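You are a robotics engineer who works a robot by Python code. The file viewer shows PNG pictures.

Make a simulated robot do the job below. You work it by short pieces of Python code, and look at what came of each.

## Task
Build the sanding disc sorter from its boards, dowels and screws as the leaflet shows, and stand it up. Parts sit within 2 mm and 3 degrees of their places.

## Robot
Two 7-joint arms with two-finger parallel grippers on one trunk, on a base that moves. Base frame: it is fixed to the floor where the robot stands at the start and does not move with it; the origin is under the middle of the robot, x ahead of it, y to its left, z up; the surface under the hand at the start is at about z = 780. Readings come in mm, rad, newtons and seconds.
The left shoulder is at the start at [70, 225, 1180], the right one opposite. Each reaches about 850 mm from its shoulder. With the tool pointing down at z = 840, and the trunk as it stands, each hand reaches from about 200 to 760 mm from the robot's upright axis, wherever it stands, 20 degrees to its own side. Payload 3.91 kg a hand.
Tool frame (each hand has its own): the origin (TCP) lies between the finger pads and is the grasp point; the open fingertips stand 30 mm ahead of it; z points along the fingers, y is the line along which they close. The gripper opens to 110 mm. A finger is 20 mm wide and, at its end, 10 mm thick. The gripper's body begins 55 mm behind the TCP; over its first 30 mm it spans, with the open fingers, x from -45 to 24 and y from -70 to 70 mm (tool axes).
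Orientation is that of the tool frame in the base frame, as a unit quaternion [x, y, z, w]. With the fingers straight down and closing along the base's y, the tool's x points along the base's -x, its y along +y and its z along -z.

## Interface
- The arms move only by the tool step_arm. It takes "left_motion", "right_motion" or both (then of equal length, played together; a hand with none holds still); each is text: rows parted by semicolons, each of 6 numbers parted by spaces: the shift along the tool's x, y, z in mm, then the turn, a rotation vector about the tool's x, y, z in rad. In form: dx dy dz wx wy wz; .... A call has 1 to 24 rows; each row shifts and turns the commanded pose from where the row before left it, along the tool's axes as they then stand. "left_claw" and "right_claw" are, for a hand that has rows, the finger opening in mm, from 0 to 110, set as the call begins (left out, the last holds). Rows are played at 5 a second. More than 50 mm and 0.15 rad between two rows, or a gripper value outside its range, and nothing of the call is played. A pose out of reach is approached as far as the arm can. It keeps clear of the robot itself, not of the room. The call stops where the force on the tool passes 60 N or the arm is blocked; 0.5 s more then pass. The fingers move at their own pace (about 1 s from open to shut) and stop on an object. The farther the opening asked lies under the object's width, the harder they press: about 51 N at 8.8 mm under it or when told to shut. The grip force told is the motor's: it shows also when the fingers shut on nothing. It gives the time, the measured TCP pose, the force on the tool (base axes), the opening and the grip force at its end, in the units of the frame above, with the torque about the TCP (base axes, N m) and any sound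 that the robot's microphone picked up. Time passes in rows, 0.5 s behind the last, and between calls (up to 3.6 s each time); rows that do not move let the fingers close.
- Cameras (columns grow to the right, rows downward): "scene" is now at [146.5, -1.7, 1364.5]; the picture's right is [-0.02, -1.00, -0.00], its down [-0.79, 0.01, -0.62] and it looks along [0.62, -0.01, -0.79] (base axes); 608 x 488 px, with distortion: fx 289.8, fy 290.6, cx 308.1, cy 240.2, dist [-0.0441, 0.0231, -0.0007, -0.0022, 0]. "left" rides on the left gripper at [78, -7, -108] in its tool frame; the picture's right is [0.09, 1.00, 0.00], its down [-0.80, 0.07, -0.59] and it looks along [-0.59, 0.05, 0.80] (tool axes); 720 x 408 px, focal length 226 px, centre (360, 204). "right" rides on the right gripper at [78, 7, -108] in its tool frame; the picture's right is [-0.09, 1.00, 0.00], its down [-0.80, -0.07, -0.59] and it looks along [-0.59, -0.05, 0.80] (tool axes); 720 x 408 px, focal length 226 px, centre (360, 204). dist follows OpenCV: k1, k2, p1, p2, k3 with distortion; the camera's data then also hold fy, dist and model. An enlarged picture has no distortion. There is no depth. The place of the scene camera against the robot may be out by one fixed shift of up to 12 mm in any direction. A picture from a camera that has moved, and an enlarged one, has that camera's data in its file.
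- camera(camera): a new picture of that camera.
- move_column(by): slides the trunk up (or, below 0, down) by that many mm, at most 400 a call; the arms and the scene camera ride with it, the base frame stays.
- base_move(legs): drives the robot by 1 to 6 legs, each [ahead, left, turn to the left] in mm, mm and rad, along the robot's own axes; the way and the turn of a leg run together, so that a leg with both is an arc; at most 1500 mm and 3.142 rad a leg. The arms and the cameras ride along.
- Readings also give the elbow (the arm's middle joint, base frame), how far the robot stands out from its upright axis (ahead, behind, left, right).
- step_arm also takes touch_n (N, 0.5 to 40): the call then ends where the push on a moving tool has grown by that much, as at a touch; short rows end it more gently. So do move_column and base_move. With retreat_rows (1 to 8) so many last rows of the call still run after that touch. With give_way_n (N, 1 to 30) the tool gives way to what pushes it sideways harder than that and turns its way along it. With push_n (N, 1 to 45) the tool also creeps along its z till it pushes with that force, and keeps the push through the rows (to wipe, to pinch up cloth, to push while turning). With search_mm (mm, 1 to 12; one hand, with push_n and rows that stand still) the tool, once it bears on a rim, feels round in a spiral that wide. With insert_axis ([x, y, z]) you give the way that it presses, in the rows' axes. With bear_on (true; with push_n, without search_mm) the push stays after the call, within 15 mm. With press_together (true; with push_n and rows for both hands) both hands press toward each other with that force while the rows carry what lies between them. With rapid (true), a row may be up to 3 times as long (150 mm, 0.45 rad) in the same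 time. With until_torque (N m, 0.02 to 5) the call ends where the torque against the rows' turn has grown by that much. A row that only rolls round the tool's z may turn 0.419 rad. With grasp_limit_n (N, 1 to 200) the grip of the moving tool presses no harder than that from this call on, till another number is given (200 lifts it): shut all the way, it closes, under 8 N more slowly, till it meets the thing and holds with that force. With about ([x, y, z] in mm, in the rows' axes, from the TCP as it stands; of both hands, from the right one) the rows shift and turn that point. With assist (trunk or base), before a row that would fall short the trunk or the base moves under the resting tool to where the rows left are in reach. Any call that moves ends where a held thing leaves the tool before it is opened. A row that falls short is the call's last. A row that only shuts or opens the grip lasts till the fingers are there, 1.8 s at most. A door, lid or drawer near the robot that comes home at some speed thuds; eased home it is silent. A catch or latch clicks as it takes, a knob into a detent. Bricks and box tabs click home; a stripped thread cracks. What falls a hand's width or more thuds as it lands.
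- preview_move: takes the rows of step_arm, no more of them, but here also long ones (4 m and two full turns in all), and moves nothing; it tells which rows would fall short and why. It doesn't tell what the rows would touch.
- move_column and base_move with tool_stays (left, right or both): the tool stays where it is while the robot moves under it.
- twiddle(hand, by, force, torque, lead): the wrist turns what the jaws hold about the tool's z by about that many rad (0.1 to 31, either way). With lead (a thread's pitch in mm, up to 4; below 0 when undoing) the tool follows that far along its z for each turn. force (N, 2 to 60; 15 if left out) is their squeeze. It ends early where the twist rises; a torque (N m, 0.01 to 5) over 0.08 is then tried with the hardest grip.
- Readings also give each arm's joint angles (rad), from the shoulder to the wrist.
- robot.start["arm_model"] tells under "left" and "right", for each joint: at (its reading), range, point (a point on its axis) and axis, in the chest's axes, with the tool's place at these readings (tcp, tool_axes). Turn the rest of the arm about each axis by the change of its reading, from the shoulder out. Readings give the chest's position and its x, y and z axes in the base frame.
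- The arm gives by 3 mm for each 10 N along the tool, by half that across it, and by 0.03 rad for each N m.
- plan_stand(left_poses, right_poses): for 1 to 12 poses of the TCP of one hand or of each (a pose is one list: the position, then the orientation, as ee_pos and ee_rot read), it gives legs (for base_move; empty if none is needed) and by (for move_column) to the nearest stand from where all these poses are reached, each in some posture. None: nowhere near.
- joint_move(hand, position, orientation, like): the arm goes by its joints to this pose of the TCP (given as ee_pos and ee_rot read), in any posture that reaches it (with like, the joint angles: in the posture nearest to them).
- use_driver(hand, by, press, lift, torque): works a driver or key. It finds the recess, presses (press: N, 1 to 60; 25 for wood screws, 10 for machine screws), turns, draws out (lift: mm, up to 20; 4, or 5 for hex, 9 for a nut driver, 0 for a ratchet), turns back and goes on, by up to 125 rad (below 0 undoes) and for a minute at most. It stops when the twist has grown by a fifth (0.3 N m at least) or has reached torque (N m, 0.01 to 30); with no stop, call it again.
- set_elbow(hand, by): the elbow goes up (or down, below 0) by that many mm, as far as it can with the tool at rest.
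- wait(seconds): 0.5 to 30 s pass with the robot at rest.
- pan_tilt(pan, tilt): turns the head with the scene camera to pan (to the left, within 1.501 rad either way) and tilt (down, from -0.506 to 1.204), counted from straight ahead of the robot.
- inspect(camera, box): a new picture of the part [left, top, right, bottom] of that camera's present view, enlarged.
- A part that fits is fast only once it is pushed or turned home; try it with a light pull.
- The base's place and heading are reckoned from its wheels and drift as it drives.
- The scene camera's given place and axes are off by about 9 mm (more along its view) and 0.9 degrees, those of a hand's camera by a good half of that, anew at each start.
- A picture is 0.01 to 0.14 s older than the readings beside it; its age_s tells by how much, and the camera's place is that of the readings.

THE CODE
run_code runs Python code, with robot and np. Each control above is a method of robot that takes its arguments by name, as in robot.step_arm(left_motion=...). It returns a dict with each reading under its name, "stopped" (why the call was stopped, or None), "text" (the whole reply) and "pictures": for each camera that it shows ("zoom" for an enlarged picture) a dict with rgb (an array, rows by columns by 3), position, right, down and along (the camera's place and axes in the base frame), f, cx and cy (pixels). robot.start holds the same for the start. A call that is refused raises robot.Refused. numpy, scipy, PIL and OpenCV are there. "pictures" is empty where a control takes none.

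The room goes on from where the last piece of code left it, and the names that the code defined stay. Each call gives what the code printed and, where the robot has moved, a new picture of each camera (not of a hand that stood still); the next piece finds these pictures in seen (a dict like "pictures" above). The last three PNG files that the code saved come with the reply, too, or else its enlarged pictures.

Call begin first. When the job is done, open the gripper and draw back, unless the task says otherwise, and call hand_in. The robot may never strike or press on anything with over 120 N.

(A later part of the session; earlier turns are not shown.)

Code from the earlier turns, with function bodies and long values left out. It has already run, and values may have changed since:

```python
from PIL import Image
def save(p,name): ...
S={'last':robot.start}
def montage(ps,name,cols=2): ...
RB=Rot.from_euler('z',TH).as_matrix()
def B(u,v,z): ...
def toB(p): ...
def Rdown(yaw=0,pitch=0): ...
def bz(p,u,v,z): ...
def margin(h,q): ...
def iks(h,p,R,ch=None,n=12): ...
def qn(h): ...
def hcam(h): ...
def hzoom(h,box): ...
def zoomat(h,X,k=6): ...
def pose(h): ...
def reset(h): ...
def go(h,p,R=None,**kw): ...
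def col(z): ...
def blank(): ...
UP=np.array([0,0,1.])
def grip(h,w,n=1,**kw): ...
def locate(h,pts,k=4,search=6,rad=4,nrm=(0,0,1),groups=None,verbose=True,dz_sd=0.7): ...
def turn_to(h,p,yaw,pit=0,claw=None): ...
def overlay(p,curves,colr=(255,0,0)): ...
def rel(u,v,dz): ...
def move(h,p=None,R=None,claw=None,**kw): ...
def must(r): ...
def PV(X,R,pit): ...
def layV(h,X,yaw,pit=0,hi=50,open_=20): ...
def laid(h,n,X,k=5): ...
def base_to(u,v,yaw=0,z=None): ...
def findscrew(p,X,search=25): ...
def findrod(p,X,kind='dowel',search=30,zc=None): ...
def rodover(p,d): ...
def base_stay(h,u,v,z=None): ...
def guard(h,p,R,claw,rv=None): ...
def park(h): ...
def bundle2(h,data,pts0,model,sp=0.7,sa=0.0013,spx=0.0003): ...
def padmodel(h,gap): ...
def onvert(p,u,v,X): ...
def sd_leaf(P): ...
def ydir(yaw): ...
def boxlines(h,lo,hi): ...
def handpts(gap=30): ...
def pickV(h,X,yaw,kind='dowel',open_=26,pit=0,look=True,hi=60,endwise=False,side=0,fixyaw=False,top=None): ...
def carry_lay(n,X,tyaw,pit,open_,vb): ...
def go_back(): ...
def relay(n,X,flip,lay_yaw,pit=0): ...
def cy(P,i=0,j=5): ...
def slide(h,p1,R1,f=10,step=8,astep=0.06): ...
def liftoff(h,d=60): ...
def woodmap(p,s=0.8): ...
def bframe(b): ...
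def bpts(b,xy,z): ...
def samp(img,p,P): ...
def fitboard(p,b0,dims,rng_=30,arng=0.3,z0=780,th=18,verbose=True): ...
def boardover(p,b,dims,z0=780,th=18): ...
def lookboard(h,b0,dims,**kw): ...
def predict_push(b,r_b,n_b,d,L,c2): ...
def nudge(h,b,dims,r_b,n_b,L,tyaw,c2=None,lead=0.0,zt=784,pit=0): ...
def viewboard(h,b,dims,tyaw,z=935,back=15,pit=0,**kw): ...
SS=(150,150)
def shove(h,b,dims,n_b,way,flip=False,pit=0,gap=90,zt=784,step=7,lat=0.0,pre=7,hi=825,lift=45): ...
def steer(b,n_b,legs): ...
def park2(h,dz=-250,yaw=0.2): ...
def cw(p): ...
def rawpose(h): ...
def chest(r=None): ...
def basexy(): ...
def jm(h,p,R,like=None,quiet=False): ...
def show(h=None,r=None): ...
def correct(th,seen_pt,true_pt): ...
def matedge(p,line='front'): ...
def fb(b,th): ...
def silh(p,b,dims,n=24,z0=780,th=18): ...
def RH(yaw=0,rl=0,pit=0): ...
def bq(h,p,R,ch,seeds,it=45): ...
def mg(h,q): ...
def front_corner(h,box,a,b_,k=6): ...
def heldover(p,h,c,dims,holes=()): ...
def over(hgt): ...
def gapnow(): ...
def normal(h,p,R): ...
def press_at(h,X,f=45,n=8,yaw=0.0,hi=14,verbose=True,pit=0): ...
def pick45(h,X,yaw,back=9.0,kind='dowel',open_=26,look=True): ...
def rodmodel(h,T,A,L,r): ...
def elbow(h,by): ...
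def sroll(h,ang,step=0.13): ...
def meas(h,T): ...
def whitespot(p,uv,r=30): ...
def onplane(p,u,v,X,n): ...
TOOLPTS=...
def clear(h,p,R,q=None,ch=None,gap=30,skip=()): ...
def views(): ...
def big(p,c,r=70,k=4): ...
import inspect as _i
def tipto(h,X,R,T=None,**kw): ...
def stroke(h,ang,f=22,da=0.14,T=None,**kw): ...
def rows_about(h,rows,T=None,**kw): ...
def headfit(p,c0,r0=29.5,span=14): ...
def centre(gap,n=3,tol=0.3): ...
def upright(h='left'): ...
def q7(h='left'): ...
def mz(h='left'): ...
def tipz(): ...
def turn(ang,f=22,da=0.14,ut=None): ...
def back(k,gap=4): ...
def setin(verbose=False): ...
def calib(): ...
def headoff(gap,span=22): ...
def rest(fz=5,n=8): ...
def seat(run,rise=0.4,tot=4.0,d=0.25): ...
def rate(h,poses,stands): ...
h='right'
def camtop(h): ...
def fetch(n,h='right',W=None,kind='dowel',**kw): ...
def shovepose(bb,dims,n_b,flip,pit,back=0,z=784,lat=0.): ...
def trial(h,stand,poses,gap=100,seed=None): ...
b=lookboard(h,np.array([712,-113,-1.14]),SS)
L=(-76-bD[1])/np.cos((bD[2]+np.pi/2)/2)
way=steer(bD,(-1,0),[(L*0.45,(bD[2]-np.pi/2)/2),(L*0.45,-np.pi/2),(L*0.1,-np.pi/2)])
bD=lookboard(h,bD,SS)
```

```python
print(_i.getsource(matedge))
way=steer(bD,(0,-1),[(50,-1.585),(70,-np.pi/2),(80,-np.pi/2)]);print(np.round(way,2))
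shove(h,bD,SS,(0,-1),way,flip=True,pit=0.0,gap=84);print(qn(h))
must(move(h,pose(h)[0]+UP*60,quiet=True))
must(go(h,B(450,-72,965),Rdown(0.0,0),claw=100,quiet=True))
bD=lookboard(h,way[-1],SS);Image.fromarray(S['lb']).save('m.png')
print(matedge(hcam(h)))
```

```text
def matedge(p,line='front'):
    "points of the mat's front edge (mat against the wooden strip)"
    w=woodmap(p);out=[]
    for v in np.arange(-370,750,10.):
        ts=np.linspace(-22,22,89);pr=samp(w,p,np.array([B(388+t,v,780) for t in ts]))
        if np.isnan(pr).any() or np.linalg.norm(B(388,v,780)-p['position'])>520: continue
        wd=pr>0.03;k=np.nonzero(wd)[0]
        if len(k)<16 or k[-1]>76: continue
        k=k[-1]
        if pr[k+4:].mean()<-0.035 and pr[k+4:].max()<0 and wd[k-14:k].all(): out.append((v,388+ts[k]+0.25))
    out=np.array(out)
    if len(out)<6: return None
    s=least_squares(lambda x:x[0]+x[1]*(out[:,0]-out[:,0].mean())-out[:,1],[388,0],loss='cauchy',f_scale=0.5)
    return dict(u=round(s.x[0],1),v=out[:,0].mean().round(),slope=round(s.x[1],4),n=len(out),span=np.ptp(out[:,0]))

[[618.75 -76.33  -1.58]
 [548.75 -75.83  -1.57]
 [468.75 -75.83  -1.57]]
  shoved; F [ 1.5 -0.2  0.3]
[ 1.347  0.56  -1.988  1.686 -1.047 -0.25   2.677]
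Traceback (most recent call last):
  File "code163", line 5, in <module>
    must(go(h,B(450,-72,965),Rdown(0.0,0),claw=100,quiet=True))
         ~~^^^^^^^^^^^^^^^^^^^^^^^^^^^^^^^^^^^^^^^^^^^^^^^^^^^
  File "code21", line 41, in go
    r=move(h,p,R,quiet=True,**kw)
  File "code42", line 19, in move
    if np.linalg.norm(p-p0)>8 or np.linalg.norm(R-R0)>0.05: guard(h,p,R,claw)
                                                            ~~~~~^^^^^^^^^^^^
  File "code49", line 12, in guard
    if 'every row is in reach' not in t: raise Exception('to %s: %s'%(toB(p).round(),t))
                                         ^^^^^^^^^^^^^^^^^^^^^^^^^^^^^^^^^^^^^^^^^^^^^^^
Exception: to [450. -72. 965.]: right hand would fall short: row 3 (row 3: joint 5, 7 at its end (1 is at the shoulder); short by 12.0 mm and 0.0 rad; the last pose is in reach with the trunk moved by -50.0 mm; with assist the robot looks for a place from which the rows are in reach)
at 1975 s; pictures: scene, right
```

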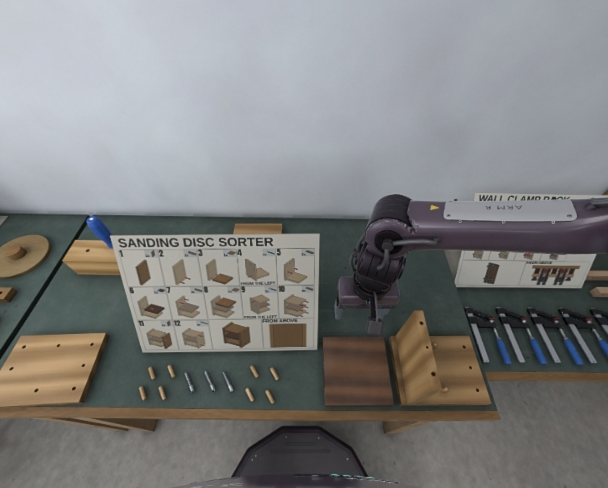

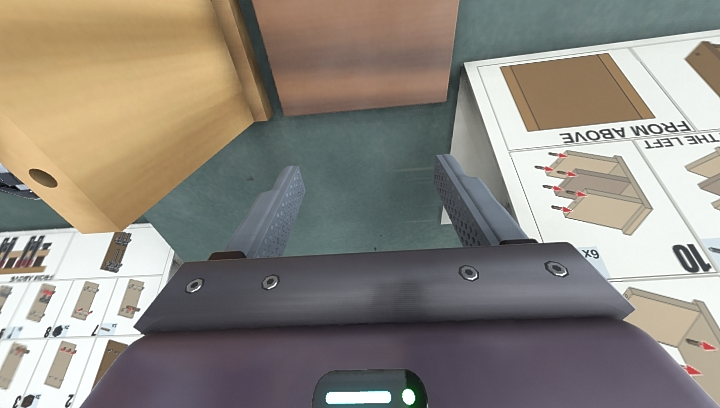

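```python
base_stay(h,40,30)
must(go(h,B(450,-72,965),Rdown(0.0,0),claw=100,quiet=True));print(qn(h))
bD=lookboard(h,way[-1],SS);Image.fromarray(S['lb']).save('m.png')
print(matedge(hcam(h)))
```

```text
base [37.992 32.562  0.004] hand [559. -76. 917.]
[ 1.55   0.555 -1.878  1.876 -1.274 -0.113  2.878]
  board [467.412 -75.415  -1.576] edge points [22, 22, 24, 0] grow 0.03 mad 0.07
{'u': np.float64(386.2), 'v': np.float64(29.0), 'slope': np.float64(0.0103), 'n': 10, 'span': np.float64(250.0)}
at 1980 s; pictures: scene, right, left, m.png
```

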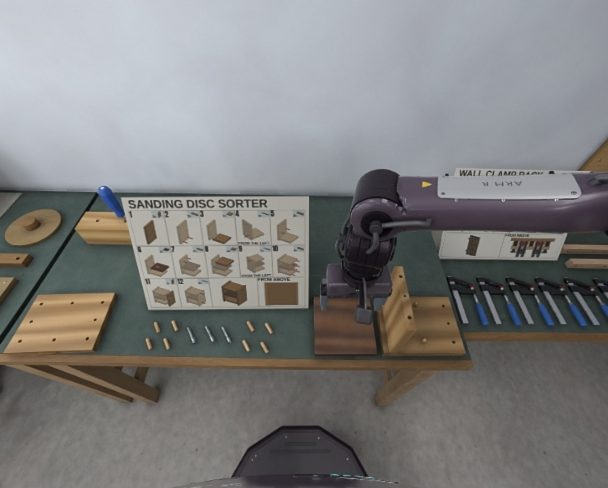

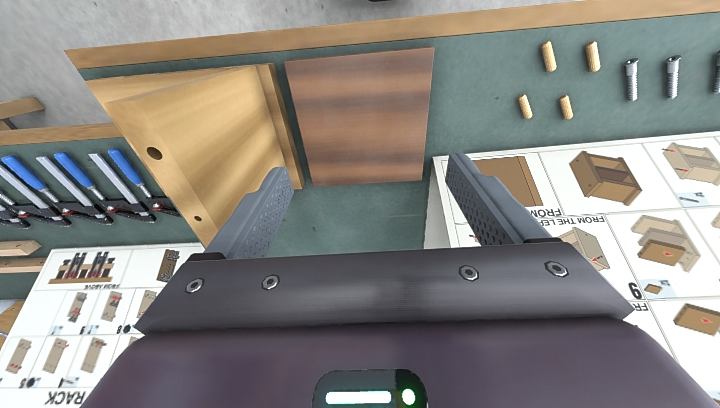

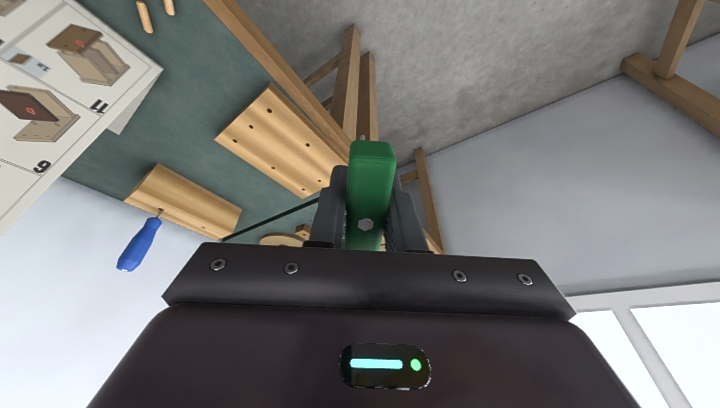

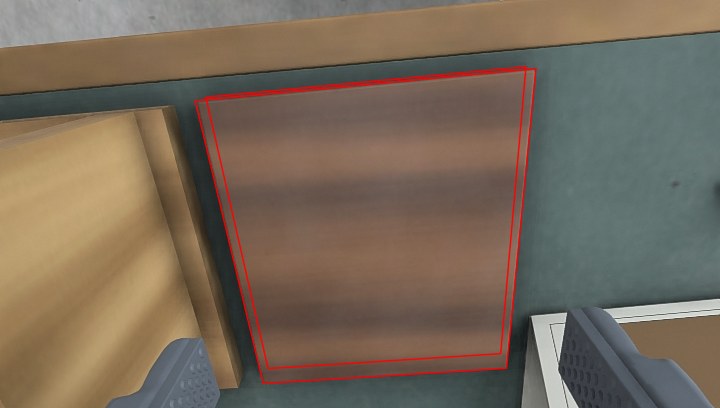

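```python
p=hcam(h);z=zoomat(h,B(516,16,782),6);save(z,'m.png')
print('leaf corner',bz(p,433,157,782), 'bench corner',bz(p,65,50,780))
```

```text
leaf corner [517.2  15.3 782. ] bench corner [ 364.1 -382.   780. ]
at 1980 s; pictures: m.png
```

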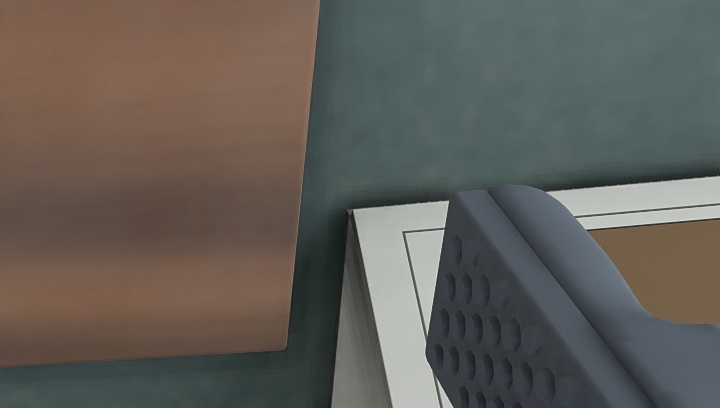

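```python
f=correct(0.0105,B(517.2,15.3,782),B(519.6,17.1,782))
p=hcam(h);print(matedge(p));bD=lookboard(h,bD+[3,1,0.01],SS)
way=steer(bD,(0,-1),[(bD[0]-407,-np.pi/2)]);print(np.round(way,2))
must(move(h,B(545,-74,940),claw=84,quiet=True))
shove(h,bD,SS,(0,-1),way,flip=True,pit=0.0,gap=84);print(qn(h))
must(move(h,pose(h)[0]+UP*90,quiet=True))
base_to(-30,30)
must(go(h,B(400,-72,965),Rdown(0.0,0),claw=100,quiet=True));print(qn(h))
bD=lookboard(h,way[-1],SS);Image.fromarray(S['lb']).save('m.png')
print(matedge(hcam(h)))
```

```text
{'u': np.float64(388.6), 'v': np.float64(15.0), 'slope': np.float64(0.0024), 'n': 8, 'span': np.float64(230.0)}
  board [470.782 -74.159  -1.566] edge points [23, 23, 24, 0] grow 0.04 mad 0.06
[[407.   -74.33  -1.57]]
  shoved; F [ 0.6 -0.5 -0.4]
[ 1.368  0.426 -1.995  1.489 -1.045 -0.147  2.644]
base [-29.59   28.107   0.004]
[ 1.557  0.525 -1.881  1.806 -1.264 -0.086  2.84 ]
  board [407.699 -74.688  -1.565] edge points [14, 14, 24, 24] grow -0.42 mad 0.09
{'u': np.float64(389.0), 'v': np.float64(140.0), 'slope': np.float64(-0.0025), 'n': 28, 'span': np.float64(450.0)}
at 1993 s; pictures: scene, right, left, m.png
```

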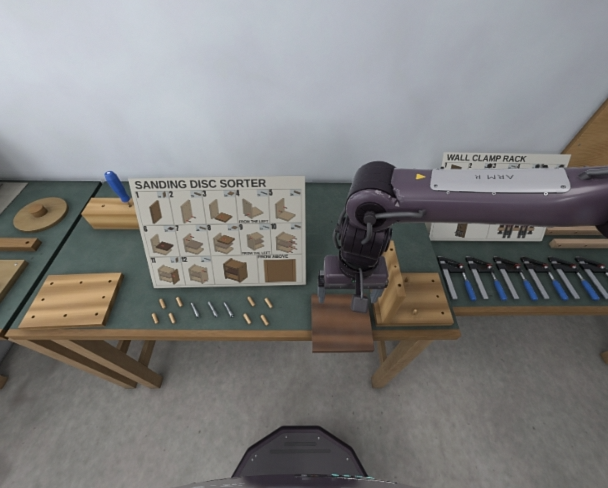

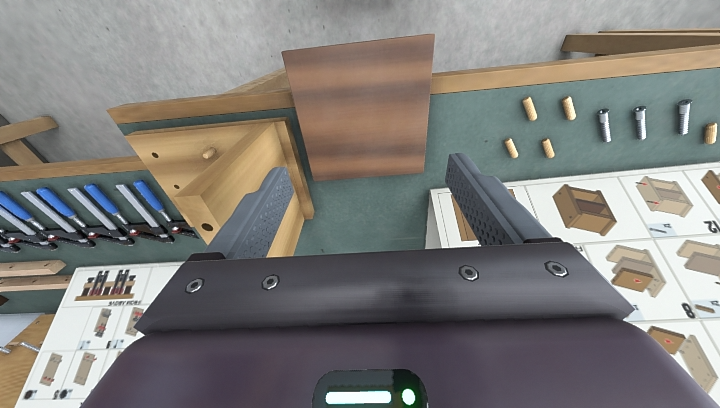

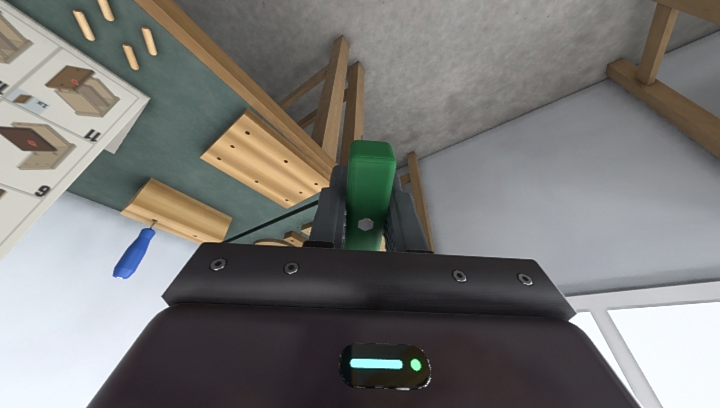

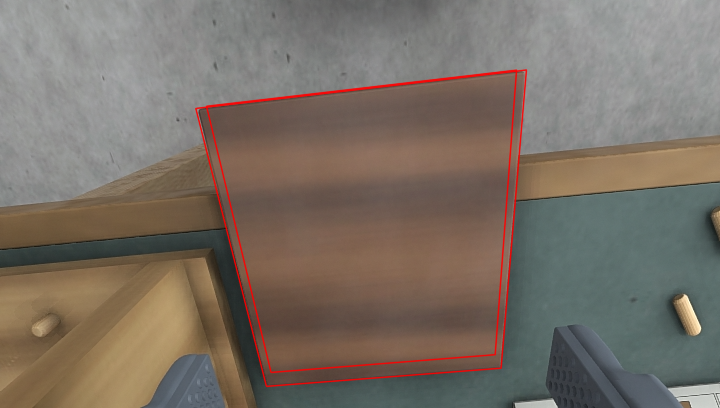

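```python
must(move(h,pose(h)[0]+B(30,-40,60),claw=44,quiet=True))
base_to(-140,60);print(toB(pose(h)[0]))
must(move(h,B(310,-80,930),Rdown(0.2,0.8),quiet=True));print(qn(h))
must(move(h,B(285,-75,900),RH(0.006,np.pi/2+0.5),quiet=True));print(qn(h))
must(move(h,B(285,-75,860),RH(0.006,np.pi/2),quiet=True));print(qn(h))
col(1275)
must(go(h,B(285,-75.3,789),RH(0.006,np.pi/2)));print(qn(h))
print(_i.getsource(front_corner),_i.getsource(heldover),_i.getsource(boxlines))
p=hcam(h);Image.fromarray(boardover(p,bD,SS)).save('m.png')
```

```text
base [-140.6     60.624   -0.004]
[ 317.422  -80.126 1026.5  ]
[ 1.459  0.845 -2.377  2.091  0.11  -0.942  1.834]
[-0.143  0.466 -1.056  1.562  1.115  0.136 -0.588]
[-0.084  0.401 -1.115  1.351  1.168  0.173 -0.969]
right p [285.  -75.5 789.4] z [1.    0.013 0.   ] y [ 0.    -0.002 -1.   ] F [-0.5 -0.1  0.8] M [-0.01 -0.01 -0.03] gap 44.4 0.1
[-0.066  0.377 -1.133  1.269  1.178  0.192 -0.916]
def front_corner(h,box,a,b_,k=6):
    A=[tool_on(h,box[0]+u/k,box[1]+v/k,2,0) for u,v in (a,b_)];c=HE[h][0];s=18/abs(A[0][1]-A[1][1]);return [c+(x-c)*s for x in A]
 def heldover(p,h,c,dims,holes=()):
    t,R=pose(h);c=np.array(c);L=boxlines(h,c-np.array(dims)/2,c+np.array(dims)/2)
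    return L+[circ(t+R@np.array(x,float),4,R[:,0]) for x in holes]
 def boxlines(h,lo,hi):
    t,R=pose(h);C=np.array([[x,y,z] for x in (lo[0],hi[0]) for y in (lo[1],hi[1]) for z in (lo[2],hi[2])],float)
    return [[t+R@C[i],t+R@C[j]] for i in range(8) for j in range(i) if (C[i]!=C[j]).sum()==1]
at 2007 s; pictures: scene, right, left, m.png
```

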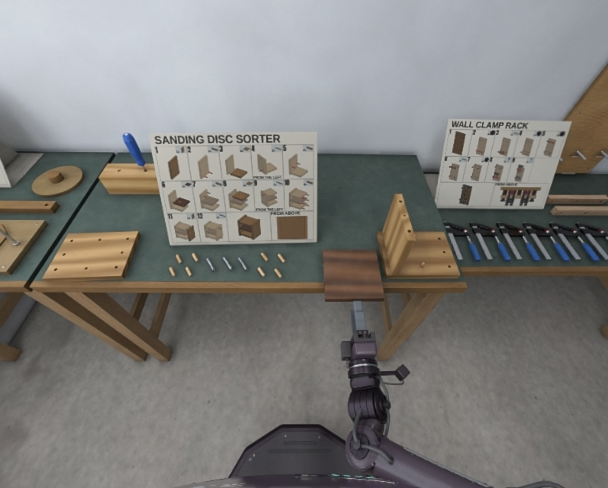

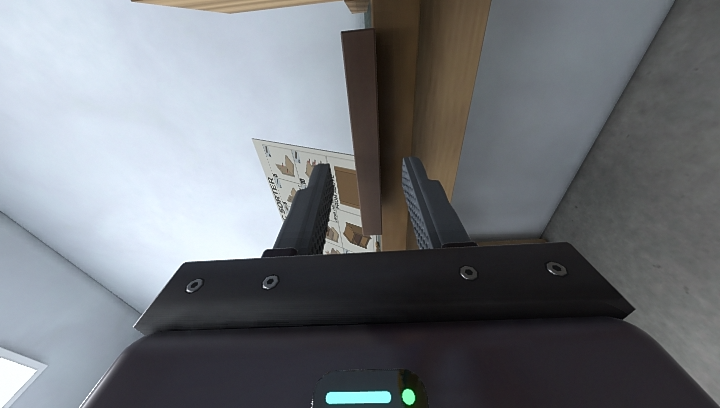

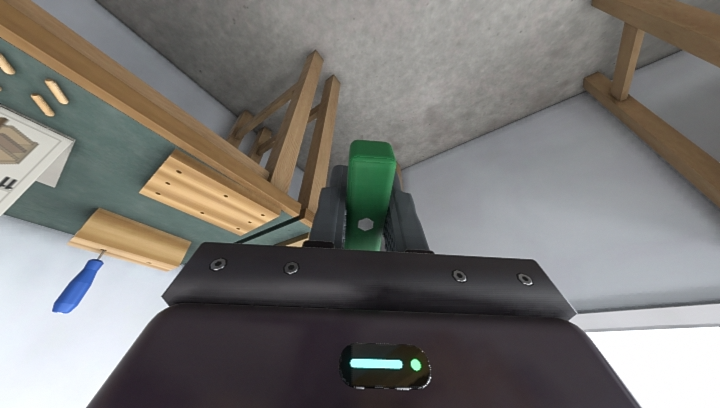

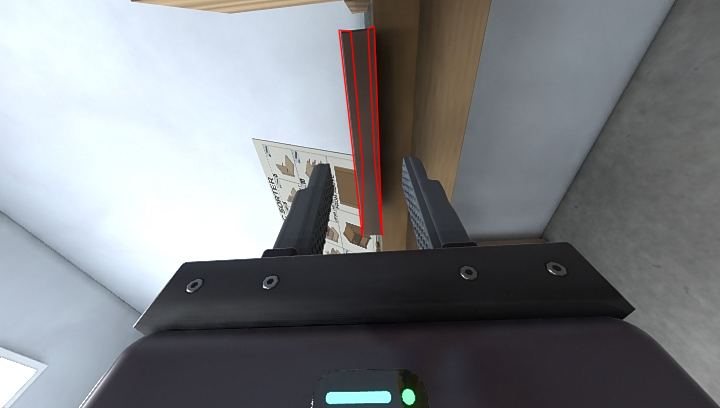

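```python
R=RH(0.006,np.pi/2)
r=move(h,B(336,-75.0,789),R,step=8,touch_n=5,tail=1);print(r['stopped'])
grip(h,0,6);show(h)
PB=R.T@(B(bD[0],bD[1],789)-pose(h)[0]);print('board centre in tool',PB)
must(move(h,pose(h)[0]+UP*40,contact=True,step=6,tail=2))
z1=hzoom(h,[300,0,420,68]);z2=hzoom(h,[310,190,430,258])
L=heldover(None,h,PB,(150,18,150))
montage([overlay(z1,L),overlay(z2,L)],'m.png');blank()
```

```text
right p [336.3 -74.7 789.2] z [1.    0.006 0.003] y [ 0.003 -0.001 -1.   ] F [ 0.9 -0.   0.6] M [-0.    0.01  0.  ] gap 44.4 0.0
None
right p [335.3 -74.1 789.6] z [1.    0.003 0.002] y [ 0.002  0.    -1.   ] F [ 0.4 -0.6  0.6] M [ 0.01 -0.06  0.04] gap 17.9 50.8
board centre in tool [ 0.213  0.064 71.602]
right p [336.8 -74.2 829.2] z [ 1.     0.004 -0.007] y [-0.007  0.002 -1.   ] F [-0.4 -0.3 -2.1] M [-0.02  0.19  0.02] gap 17.9 51.0
at 2013 s; pictures: scene, right, m.png, n.png
```

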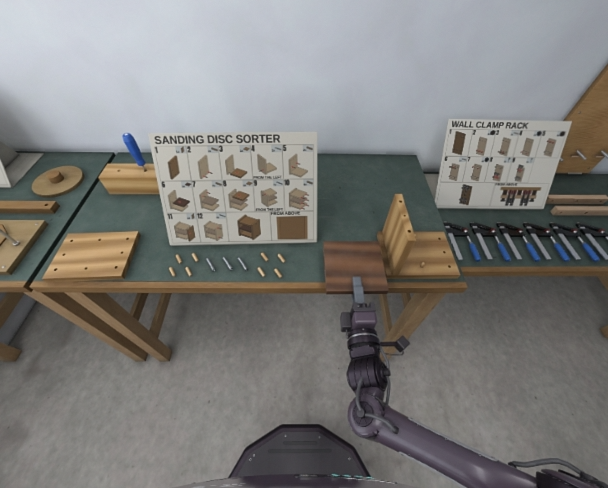

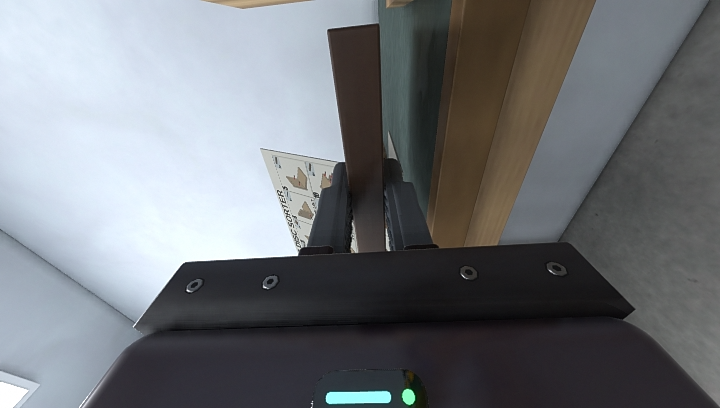

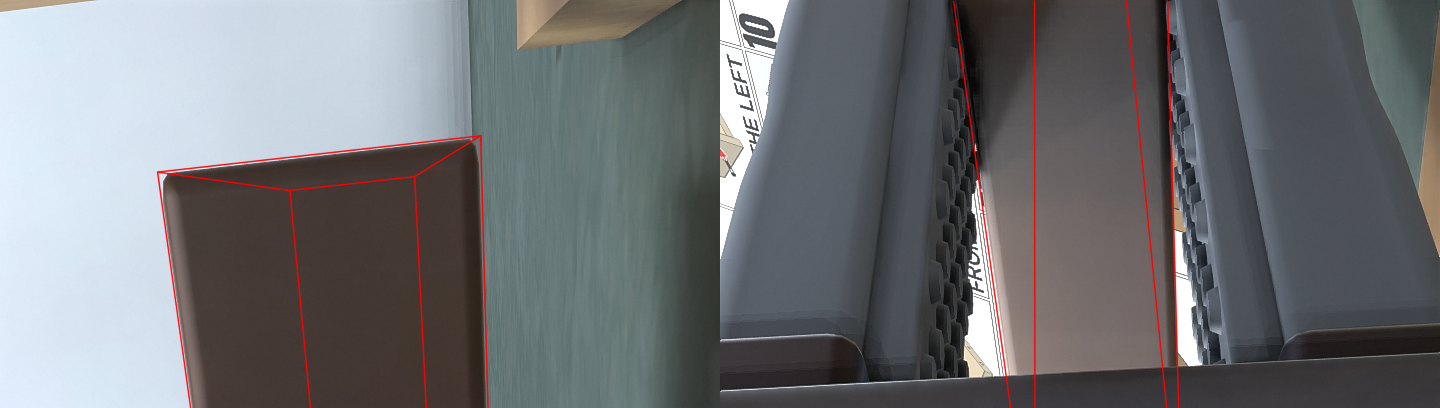

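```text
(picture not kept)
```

```python
def platepts(c,dims,n=6):
    return np.array([[c[0]+x,c[1]+y,c[2]+z] for x in np.linspace(-dims[0]/2,dims[0]/2,n) for y in (-dims[1]/2,dims[1]/2) for z in np.linspace(-dims[2]/2,dims[2]/2,n)])
TOOLPTS['right']=platepts(PB,(150,18,150))
must(move(h,B(336,-75,905),step=20,quiet=True))
sroll(h,np.pi/2);show(h);print(qn(h))
col(1335)
must(move(h,B(340,-75,1055),RH(0,np.pi),step=25,quiet=True));print(qn(h))
base_to(-70,-150)
must(go(h,B(399.8,-265,1055),RH(0,np.pi)));print(qn(h),toB(S['last']['right_elbow']),qn('left'))
```

```text
right p [336.6 -73.4 905.4] z [ 1.     0.004 -0.003] y [-0.004  1.     0.003] F [ 1.1 -0.4 -1.8] M [-0.04  0.17 -0.03] gap 17.9 50.7
[-0.166  0.457 -0.859  1.761  0.911  0.035  0.312]
[-0.168  0.531 -0.822  2.058  0.906 -0.152  0.162]
base [ -70.985 -149.088   -0.007]
right p [ 399.4 -263.8 1056.4] z [ 1.    -0.     0.001] y [ 0.     1.    -0.007] F [-0.   0.7 -1.6] M [ 0.01  0.18 -0.02] gap 17.9 50.9
[-0.175  0.473 -0.867  2.063  0.937 -0.134  0.079] [ -59.722 -490.657 1059.8  ] [ 1.435  2.274 -1.698  2.265 -1.136 -0.307  2.409]
at 2023 s; pictures: scene, right, left
```

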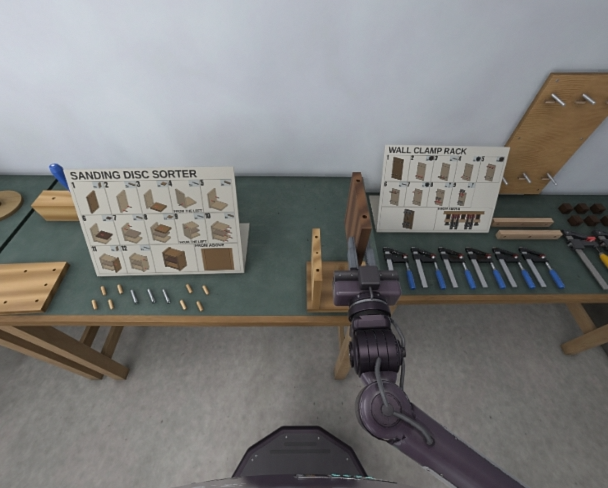

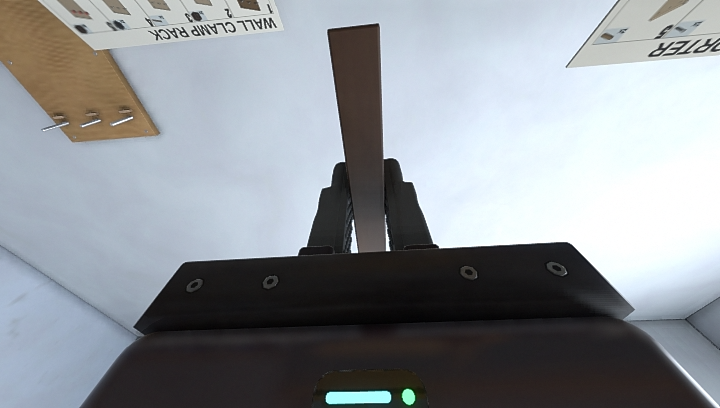

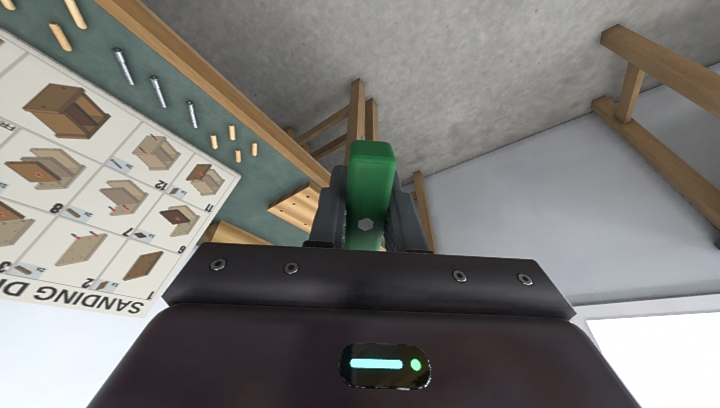

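```python
must(go(h,B(399.8,-265,900),RH(0,np.pi),step=20))
normal('left',rel(330,380,-250),Rdown(-0.2,0.1))
must(move('left',B(400,-20,1140),Rdown(-0.9,0.0),quiet=True));print(qn('left'))
must(go('left',B(470,-150,1130),Rdown(-np.pi/2,0.0)));print(qn('left'))
z=hzoom('right',[290,0,430,80])
```

```text
(close: {'brd1': 44, 'asm2': 26, 'dow': 7, 'bench': 44} )
right p [ 400.3 -263.9  900. ] z [1.    0.001 0.   ] y [-0.001  1.     0.   ] F [ 0.3 -0.1 -3. ] M [0.02 0.17 0.  ] gap 17.9 50.9
left posture [ 1.213  1.728 -1.189  2.302 -1.459  0.019  1.969]
[-1.15   2.553  1.274  1.827 -1.422  0.321  1.888]
Traceback (most recent call last):
  File "code170", line 4, in <module>
    must(go('left',B(470,-150,1130),Rdown(-np.pi/2,0.0)));print(qn('left'))
         ~~^^^^^^^^^^^^^^^^^^^^^^^^^^^^^^^^^^^^^^^^^^^^^
  File "code21", line 41, in go
    r=move(h,p,R,quiet=True,**kw)
  File "code42", line 19, in move
    if np.linalg.norm(p-p0)>8 or np.linalg.norm(R-R0)>0.05: guard(h,p,R,claw)
                                                            ~~~~~^^^^^^^^^^^^
  File "code49", line 12, in guard
    if 'every row is in reach' not in t: raise Exception('to %s: %s'%(toB(p).round(),t))
                                         ^^^^^^^^^^^^^^^^^^^^^^^^^^^^^^^^^^^^^^^^^^^^^^^
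Exception: to [ 470. -150. 1130.]: left hand would fall short: row 1, 2, 3, 4, 5, 6 (row 1: joint 1, 2, 5 at its end (1 is at the shoulder); short by 27.0 mm and 0.105 rad; another posture of the arm reaches the last pose; with assist the robot looks for a place from which the rows are in reach)
at 2030 s; pictures: scene, right, left
```

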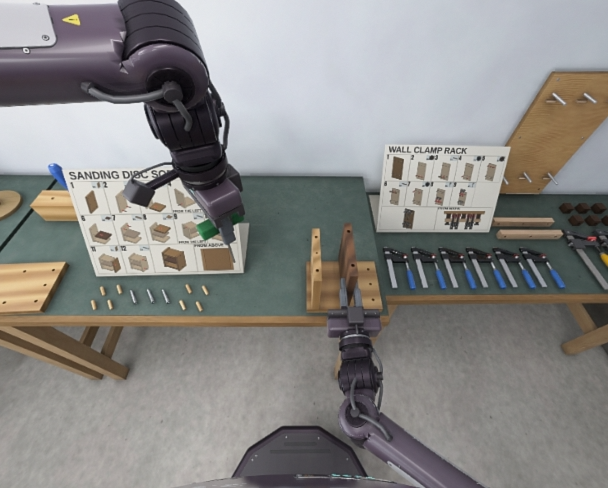

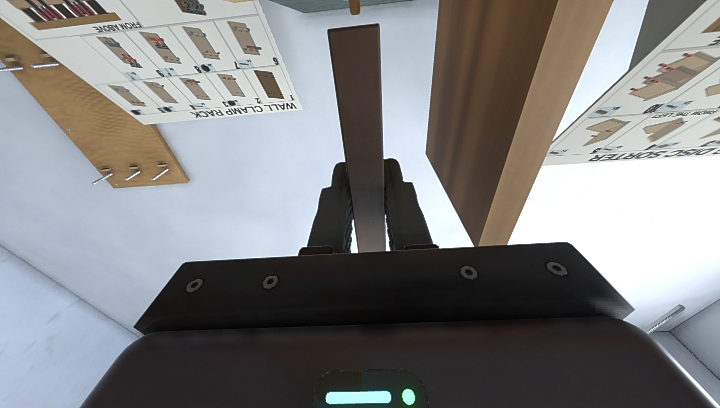

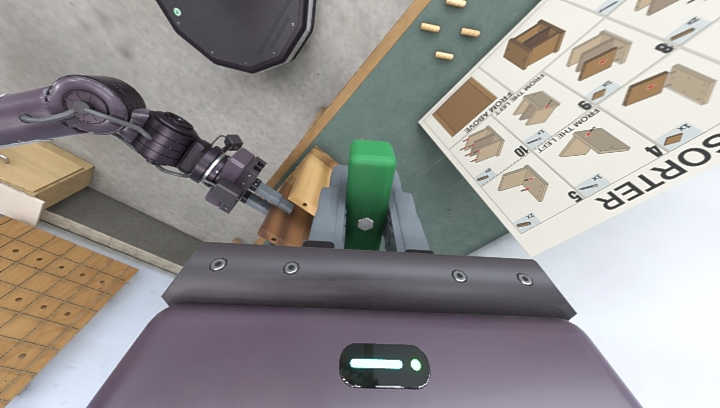

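```python
must(move('left',rel(370,230,-195),Rdown(-0.9,0.0),quiet=True));print(qn('left'))
p=rel(400,190,-195);R=Rdown(-0.9,0.1)
qs=[q for q in iks('left',p,R,n=16)]
for q in qs: print(q.round(2),round(margin('left',q),2))
qs=[q for q in qs if q[1]<1.3 and q[2]<0]
jm('left',p,R,like=qs[0])
must(go('left',B(470,-150,1125),Rdown(-np.pi/2,0.0)));print(qn('left'))
```

```text
[-0.679  2.21   0.819  2.295 -1.262  0.372  1.904]
[-0.63  2.35  0.72  2.24 -1.01  0.38  1.99] 0.21
[ 2.15  0.95 -1.98  2.21 -1.33  0.27  1.91] 0.13
Traceback (most recent call last):
  File "code171", line 6, in <module>
    jm('left',p,R,like=qs[0])
    ~~^^^^^^^^^^^^^^^^^^^^^^^
  File "code79", line 12, in jm
    r=upd(robot.joint_move(hand=h,position=[float(x) for x in Ri@(p-CORR[1])],orientation=[float(x) for x in Rot.from_matrix(Ri@R).as_quat()],**kw)); extra(r); reset(h)
          ~~~~~~~~~~~~~~~~^^^^^^^^^^^^^^^^^^^^^^^^^^^^^^^^^^^^^^^^^^^^^^^^^^^^^^^^^^^^^^^^^^^^^^^^^^^^^^^^^^^^^^^^^^^^^^^^^^^^^^^^^^^^^^^^^^^^^^^^^
Refused: it found no way there; nothing moved
at 2031 s; pictures: scene, right, left
```

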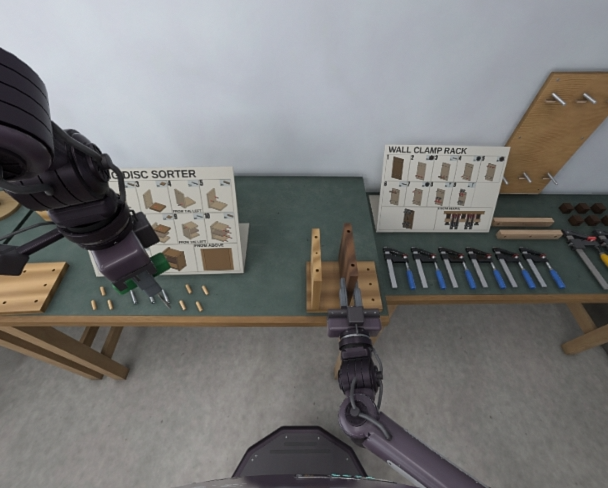

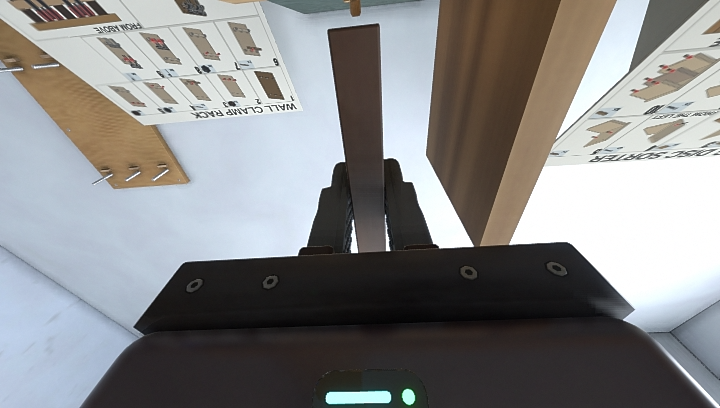

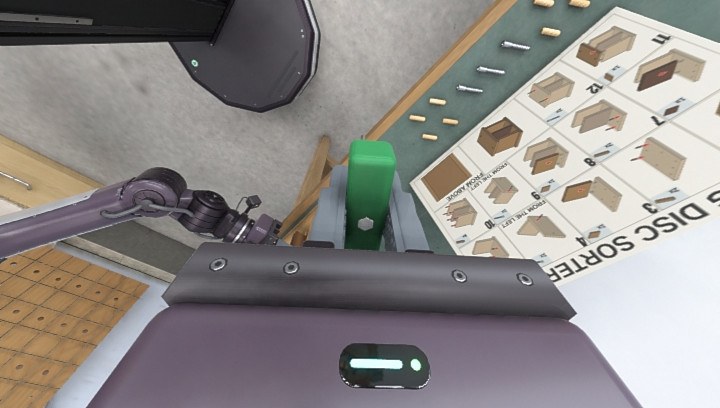

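```python
def unflip(h):
    sg=1 if h=='left' else -1
    p=rel(450,sg*200,-300);R=Rdown(-sg*0.6,0.6)
    jm(h,p,R,like=[0.6,1.2,-1.0,2.15,-0.6,-0.4,1.45],quiet=True);print(h,qn(h))
unflip('left')
must(move('left',B(470,-60,1070),Rdown(-1.2,0.2),quiet=True));print(qn('left'))
must(go('left',B(470,-150,1125),Rdown(-np.pi/2,0.0)));print(qn('left'))
```

```text
Traceback (most recent call last):
  File "code172", line 5, in <module>
    unflip('left')
    ~~~~~~^^^^^^^^
  File "code172", line 4, in unflip
    jm(h,p,R,like=[0.6,1.2,-1.0,2.15,-0.6,-0.4,1.45],quiet=True);print(h,qn(h))
    ~~^^^^^^^^^^^^^^^^^^^^^^^^^^^^^^^^^^^^^^^^^^^^^^^^^^^^^^^^^^
  File "code79", line 12, in jm
    r=upd(robot.joint_move(hand=h,position=[float(x) for x in Ri@(p-CORR[1])],orientation=[float(x) for x in Rot.from_matrix(Ri@R).as_quat()],**kw)); extra(r); reset(h)
          ~~~~~~~~~~~~~~~~^^^^^^^^^^^^^^^^^^^^^^^^^^^^^^^^^^^^^^^^^^^^^^^^^^^^^^^^^^^^^^^^^^^^^^^^^^^^^^^^^^^^^^^^^^^^^^^^^^^^^^^^^^^^^^^^^^^^^^^^^
Refused: it found no way there; nothing moved
at 2031 s; pictures: scene
```

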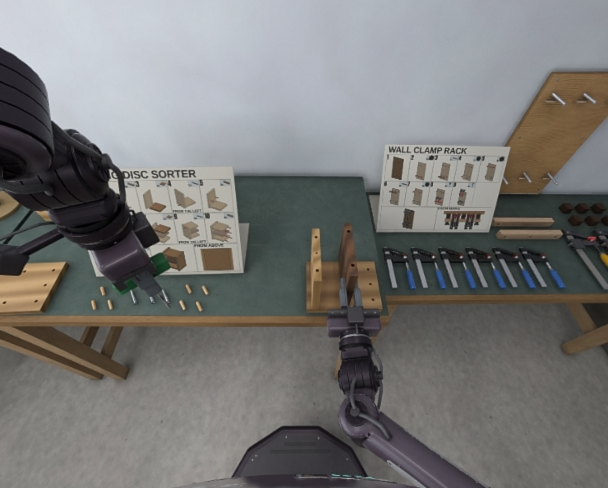

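```python
must(move('left',rel(450,220,-280),Rdown(-0.6,0.6),quiet=True));print(qn('left'),toB(S['last']['left_elbow']))
for k in range(3):
    if qn('left')[1]<1.35: break
    elbow('left',-70);print(toB(S['last']['left_elbow']))
```

```text
[-0.911  1.84   0.579  2.269 -0.604 -0.23   1.744] [  83.184  362.891 1376.2  ]
  !! left hand out of reach, approached as far as the arm can: row 1
left [-1.136  1.775  0.848  2.265 -0.689 -0.246  1.714]
[  76.962  366.192 1358.6  ]
  !! left hand out of reach, approached as far as the arm can: row 1
left [-1.134  1.775  0.846  2.265 -0.688 -0.244  1.712]
[  76.962  366.192 1358.6  ]
  !! left hand out of reach, approached as far as the arm can: row 1
left [-1.134  1.775  0.846  2.265 -0.688 -0.244  1.712]
[  76.962  366.192 1358.6  ]
at 2035 s; pictures: scene, left
```

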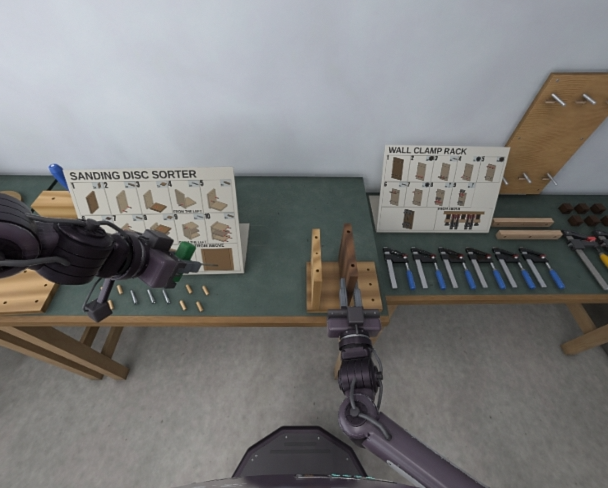

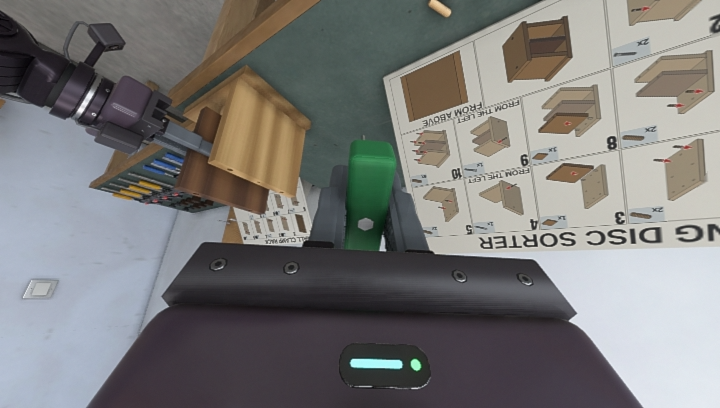

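```python
reset('left');p,R=pose('left')
for q in iks('left',p,R,n=12): print(q.round(2))
jm('left',p,R,like=[1.3,1.3,-1.6,2.25,-0.7,-0.3,1.7])
must(move('left',B(480,-60,1070),Rdown(-1.2,0.2),quiet=True));print(qn('left'))
must(go('left',B(470,-150,1125),Rdown(-np.pi/2,0.0)));print(qn('left'))
```

```text
[ 0.54  1.32 -0.7   2.23 -0.97 -0.33  1.6 ]
[-0.01 -0.14  0.03  2.23  0.93 -1.84 -1.53]
[ 2.24 -0.37  2.57  2.23  1.03 -0.35  2.48]
Traceback (most recent call last):
  File "code174", line 3, in <module>
    jm('left',p,R,like=[1.3,1.3,-1.6,2.25,-0.7,-0.3,1.7])
    ~~^^^^^^^^^^^^^^^^^^^^^^^^^^^^^^^^^^^^^^^^^^^^^^^^^^^
  File "code79", line 12, in jm
    r=upd(robot.joint_move(hand=h,position=[float(x) for x in Ri@(p-CORR[1])],orientation=[float(x) for x in Rot.from_matrix(Ri@R).as_quat()],**kw)); extra(r); reset(h)
          ~~~~~~~~~~~~~~~~^^^^^^^^^^^^^^^^^^^^^^^^^^^^^^^^^^^^^^^^^^^^^^^^^^^^^^^^^^^^^^^^^^^^^^^^^^^^^^^^^^^^^^^^^^^^^^^^^^^^^^^^^^^^^^^^^^^^^^^^^
Refused: it found no way there; nothing moved
at 2035 s; pictures: scene
```

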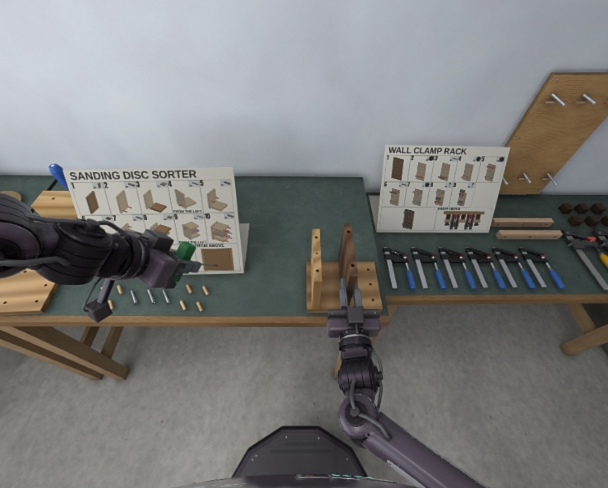

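```python
must(move('left',rel(360,280,-270),Rdown(-0.6,0.6),quiet=True));print(qn('left'),toB(S['last']['left_elbow']))
elbow('left',-100);print(toB(S['last']['left_elbow']))
if qn('left')[1]>1.5:
    reset('left');p,R=pose('left')
    try: jm('left',p+B(40,0,-20),R,like=[0.3,1.3,-0.6,2.25,-0.7,-0.3,1.7])
    except Exception as e: print(e)
```

```text
[-0.831  1.072  0.764  2.461 -1.136 -0.239  1.368] [ -83.305  349.913 1235.7  ]
  !! left hand out of reach, approached as far as the arm can: row 1
left [-0.503  0.838  0.63   2.447 -1.44  -0.316  1.326]
[ -76.843  313.072 1158.   ]
at 2037 s; pictures: scene, left
```

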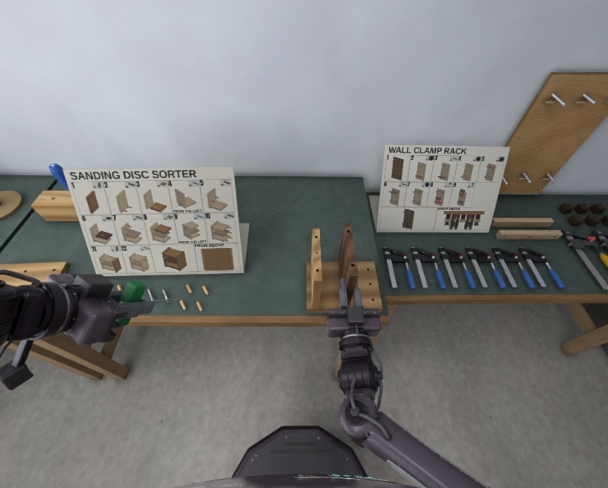

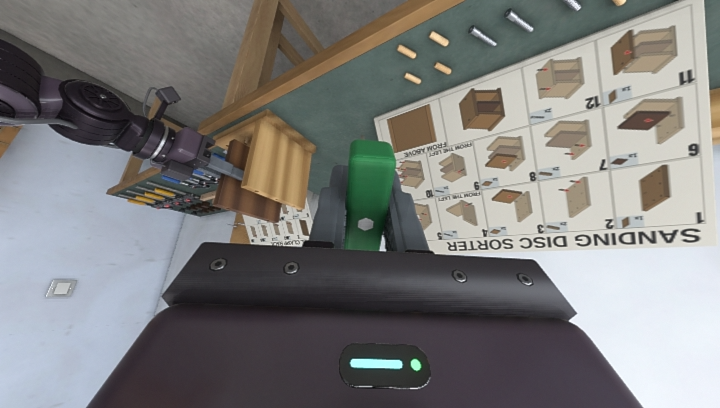

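```python
must(move('left',rel(520,130,-290),Rdown(-0.9,0.6),quiet=True));print(qn('left'))
must(move('left',B(480,-60,1070),Rdown(-1.2,0.2),quiet=True));print(qn('left'))
must(go('left',B(470,-150,1125),Rdown(-np.pi/2,0.0)));print(qn('left'))
```

```text
[ 0.698  0.815 -0.681  1.878 -1.258 -0.389  1.281]
[ 1.471  0.517 -1.412  1.457 -1.471 -0.051  1.302]
left p [ 468.1 -149.2 1125.8] z [ 0.003 -0.003 -1.   ] y [1.    0.002 0.003] F [-0.  -1.  -0.6] M [-0.02  0.03 -0.03] gap 21.2 50.7
[ 1.862  0.101 -1.826  1.241 -1.447  0.342  1.134]
at 2044 s; pictures: scene, right, left
```

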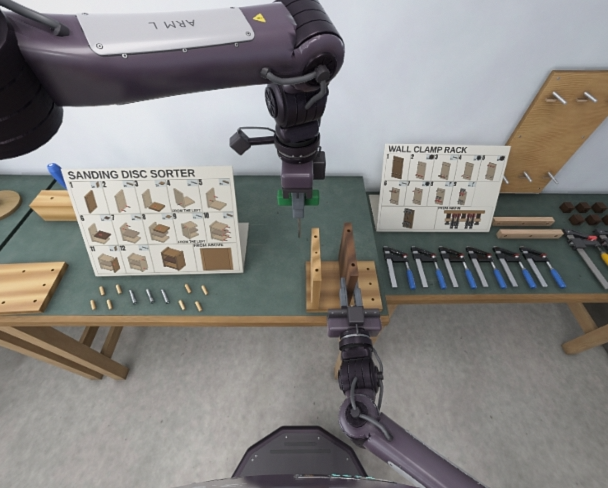

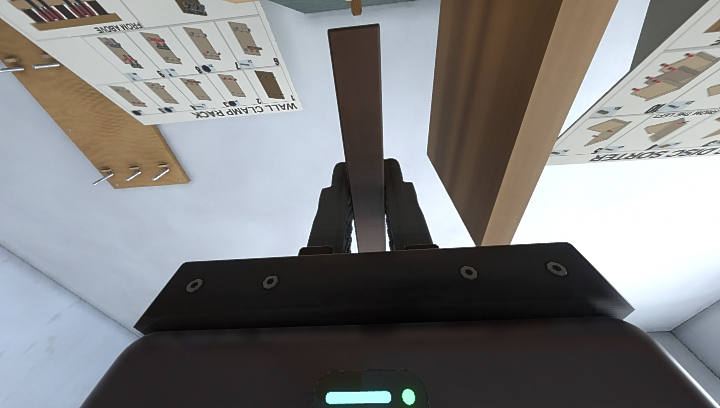

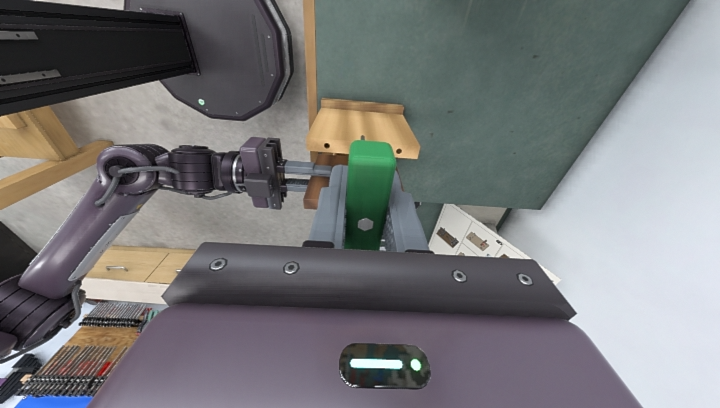

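```python
base_stay('right',-25,-195)
must(go('left',B(470,-262,1115),Rdown(-np.pi/2,0.0)));print(qn('left'),qn('right'));show('right')
def tops(vs=(-187,),zs=(948,),u0=471):
    out=[]
    for v,z in zip(vs,zs):
        P=np.array([B(u0+48,v,z),B(u0-48,v,z)])
        Q,obs,ims=locate('left',P,search=9,dz_sd=0.3,verbose=False)
        if Q is None or len(obs)<2: print('  holes at',v,'seen',list(obs))
        if Q is None: out.append(None);continue
        Qb=Q@RB;d=Qb[0]-Qb[1];out.append(np.r_[Qb.mean(0),np.arctan2(d[1],d[0])]);print('  top',out[-1].round(3),[round(float(x[1]['r']),2) for x in obs.values()])
    return out
T=tops((-187,-265),(948,975))
z=hzoom('left',[270,40,450,142])
```

```text
base [ -22.377 -194.418   -0.004] hand [ 399. -267.  899.]
left p [ 469.  -262.5 1115.4] z [ 0.  0. -1.] y [ 1.    -0.002  0.   ] F [-0.4 -0.3 -0.6] M [-0.01 -0.    0.  ] gap 21.2 51.3
[ 1.97  -0.079 -1.962  1.311 -1.264  0.487  1.389] [-0.229  0.246 -0.946  1.527  1.012  0.246  0.291]
right p [ 398.5 -267.9  900.1] z [ 1.    -0.005 -0.   ] y [0.005 1.    0.003] F [ 0.2 -0.2 -2.3] M [0.04 0.16 0.01] gap 17.9 50.6
  top [ 473.096 -189.219  947.871   -0.003] [3.87, 3.87]
  top [ 469.274 -267.422  974.826   -0.005] [4.11, 4.17]
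at 2049 s; pictures: scene, right, left, 2374_zoom.png, 2375_zoom.png, 2376_zoom.png
```

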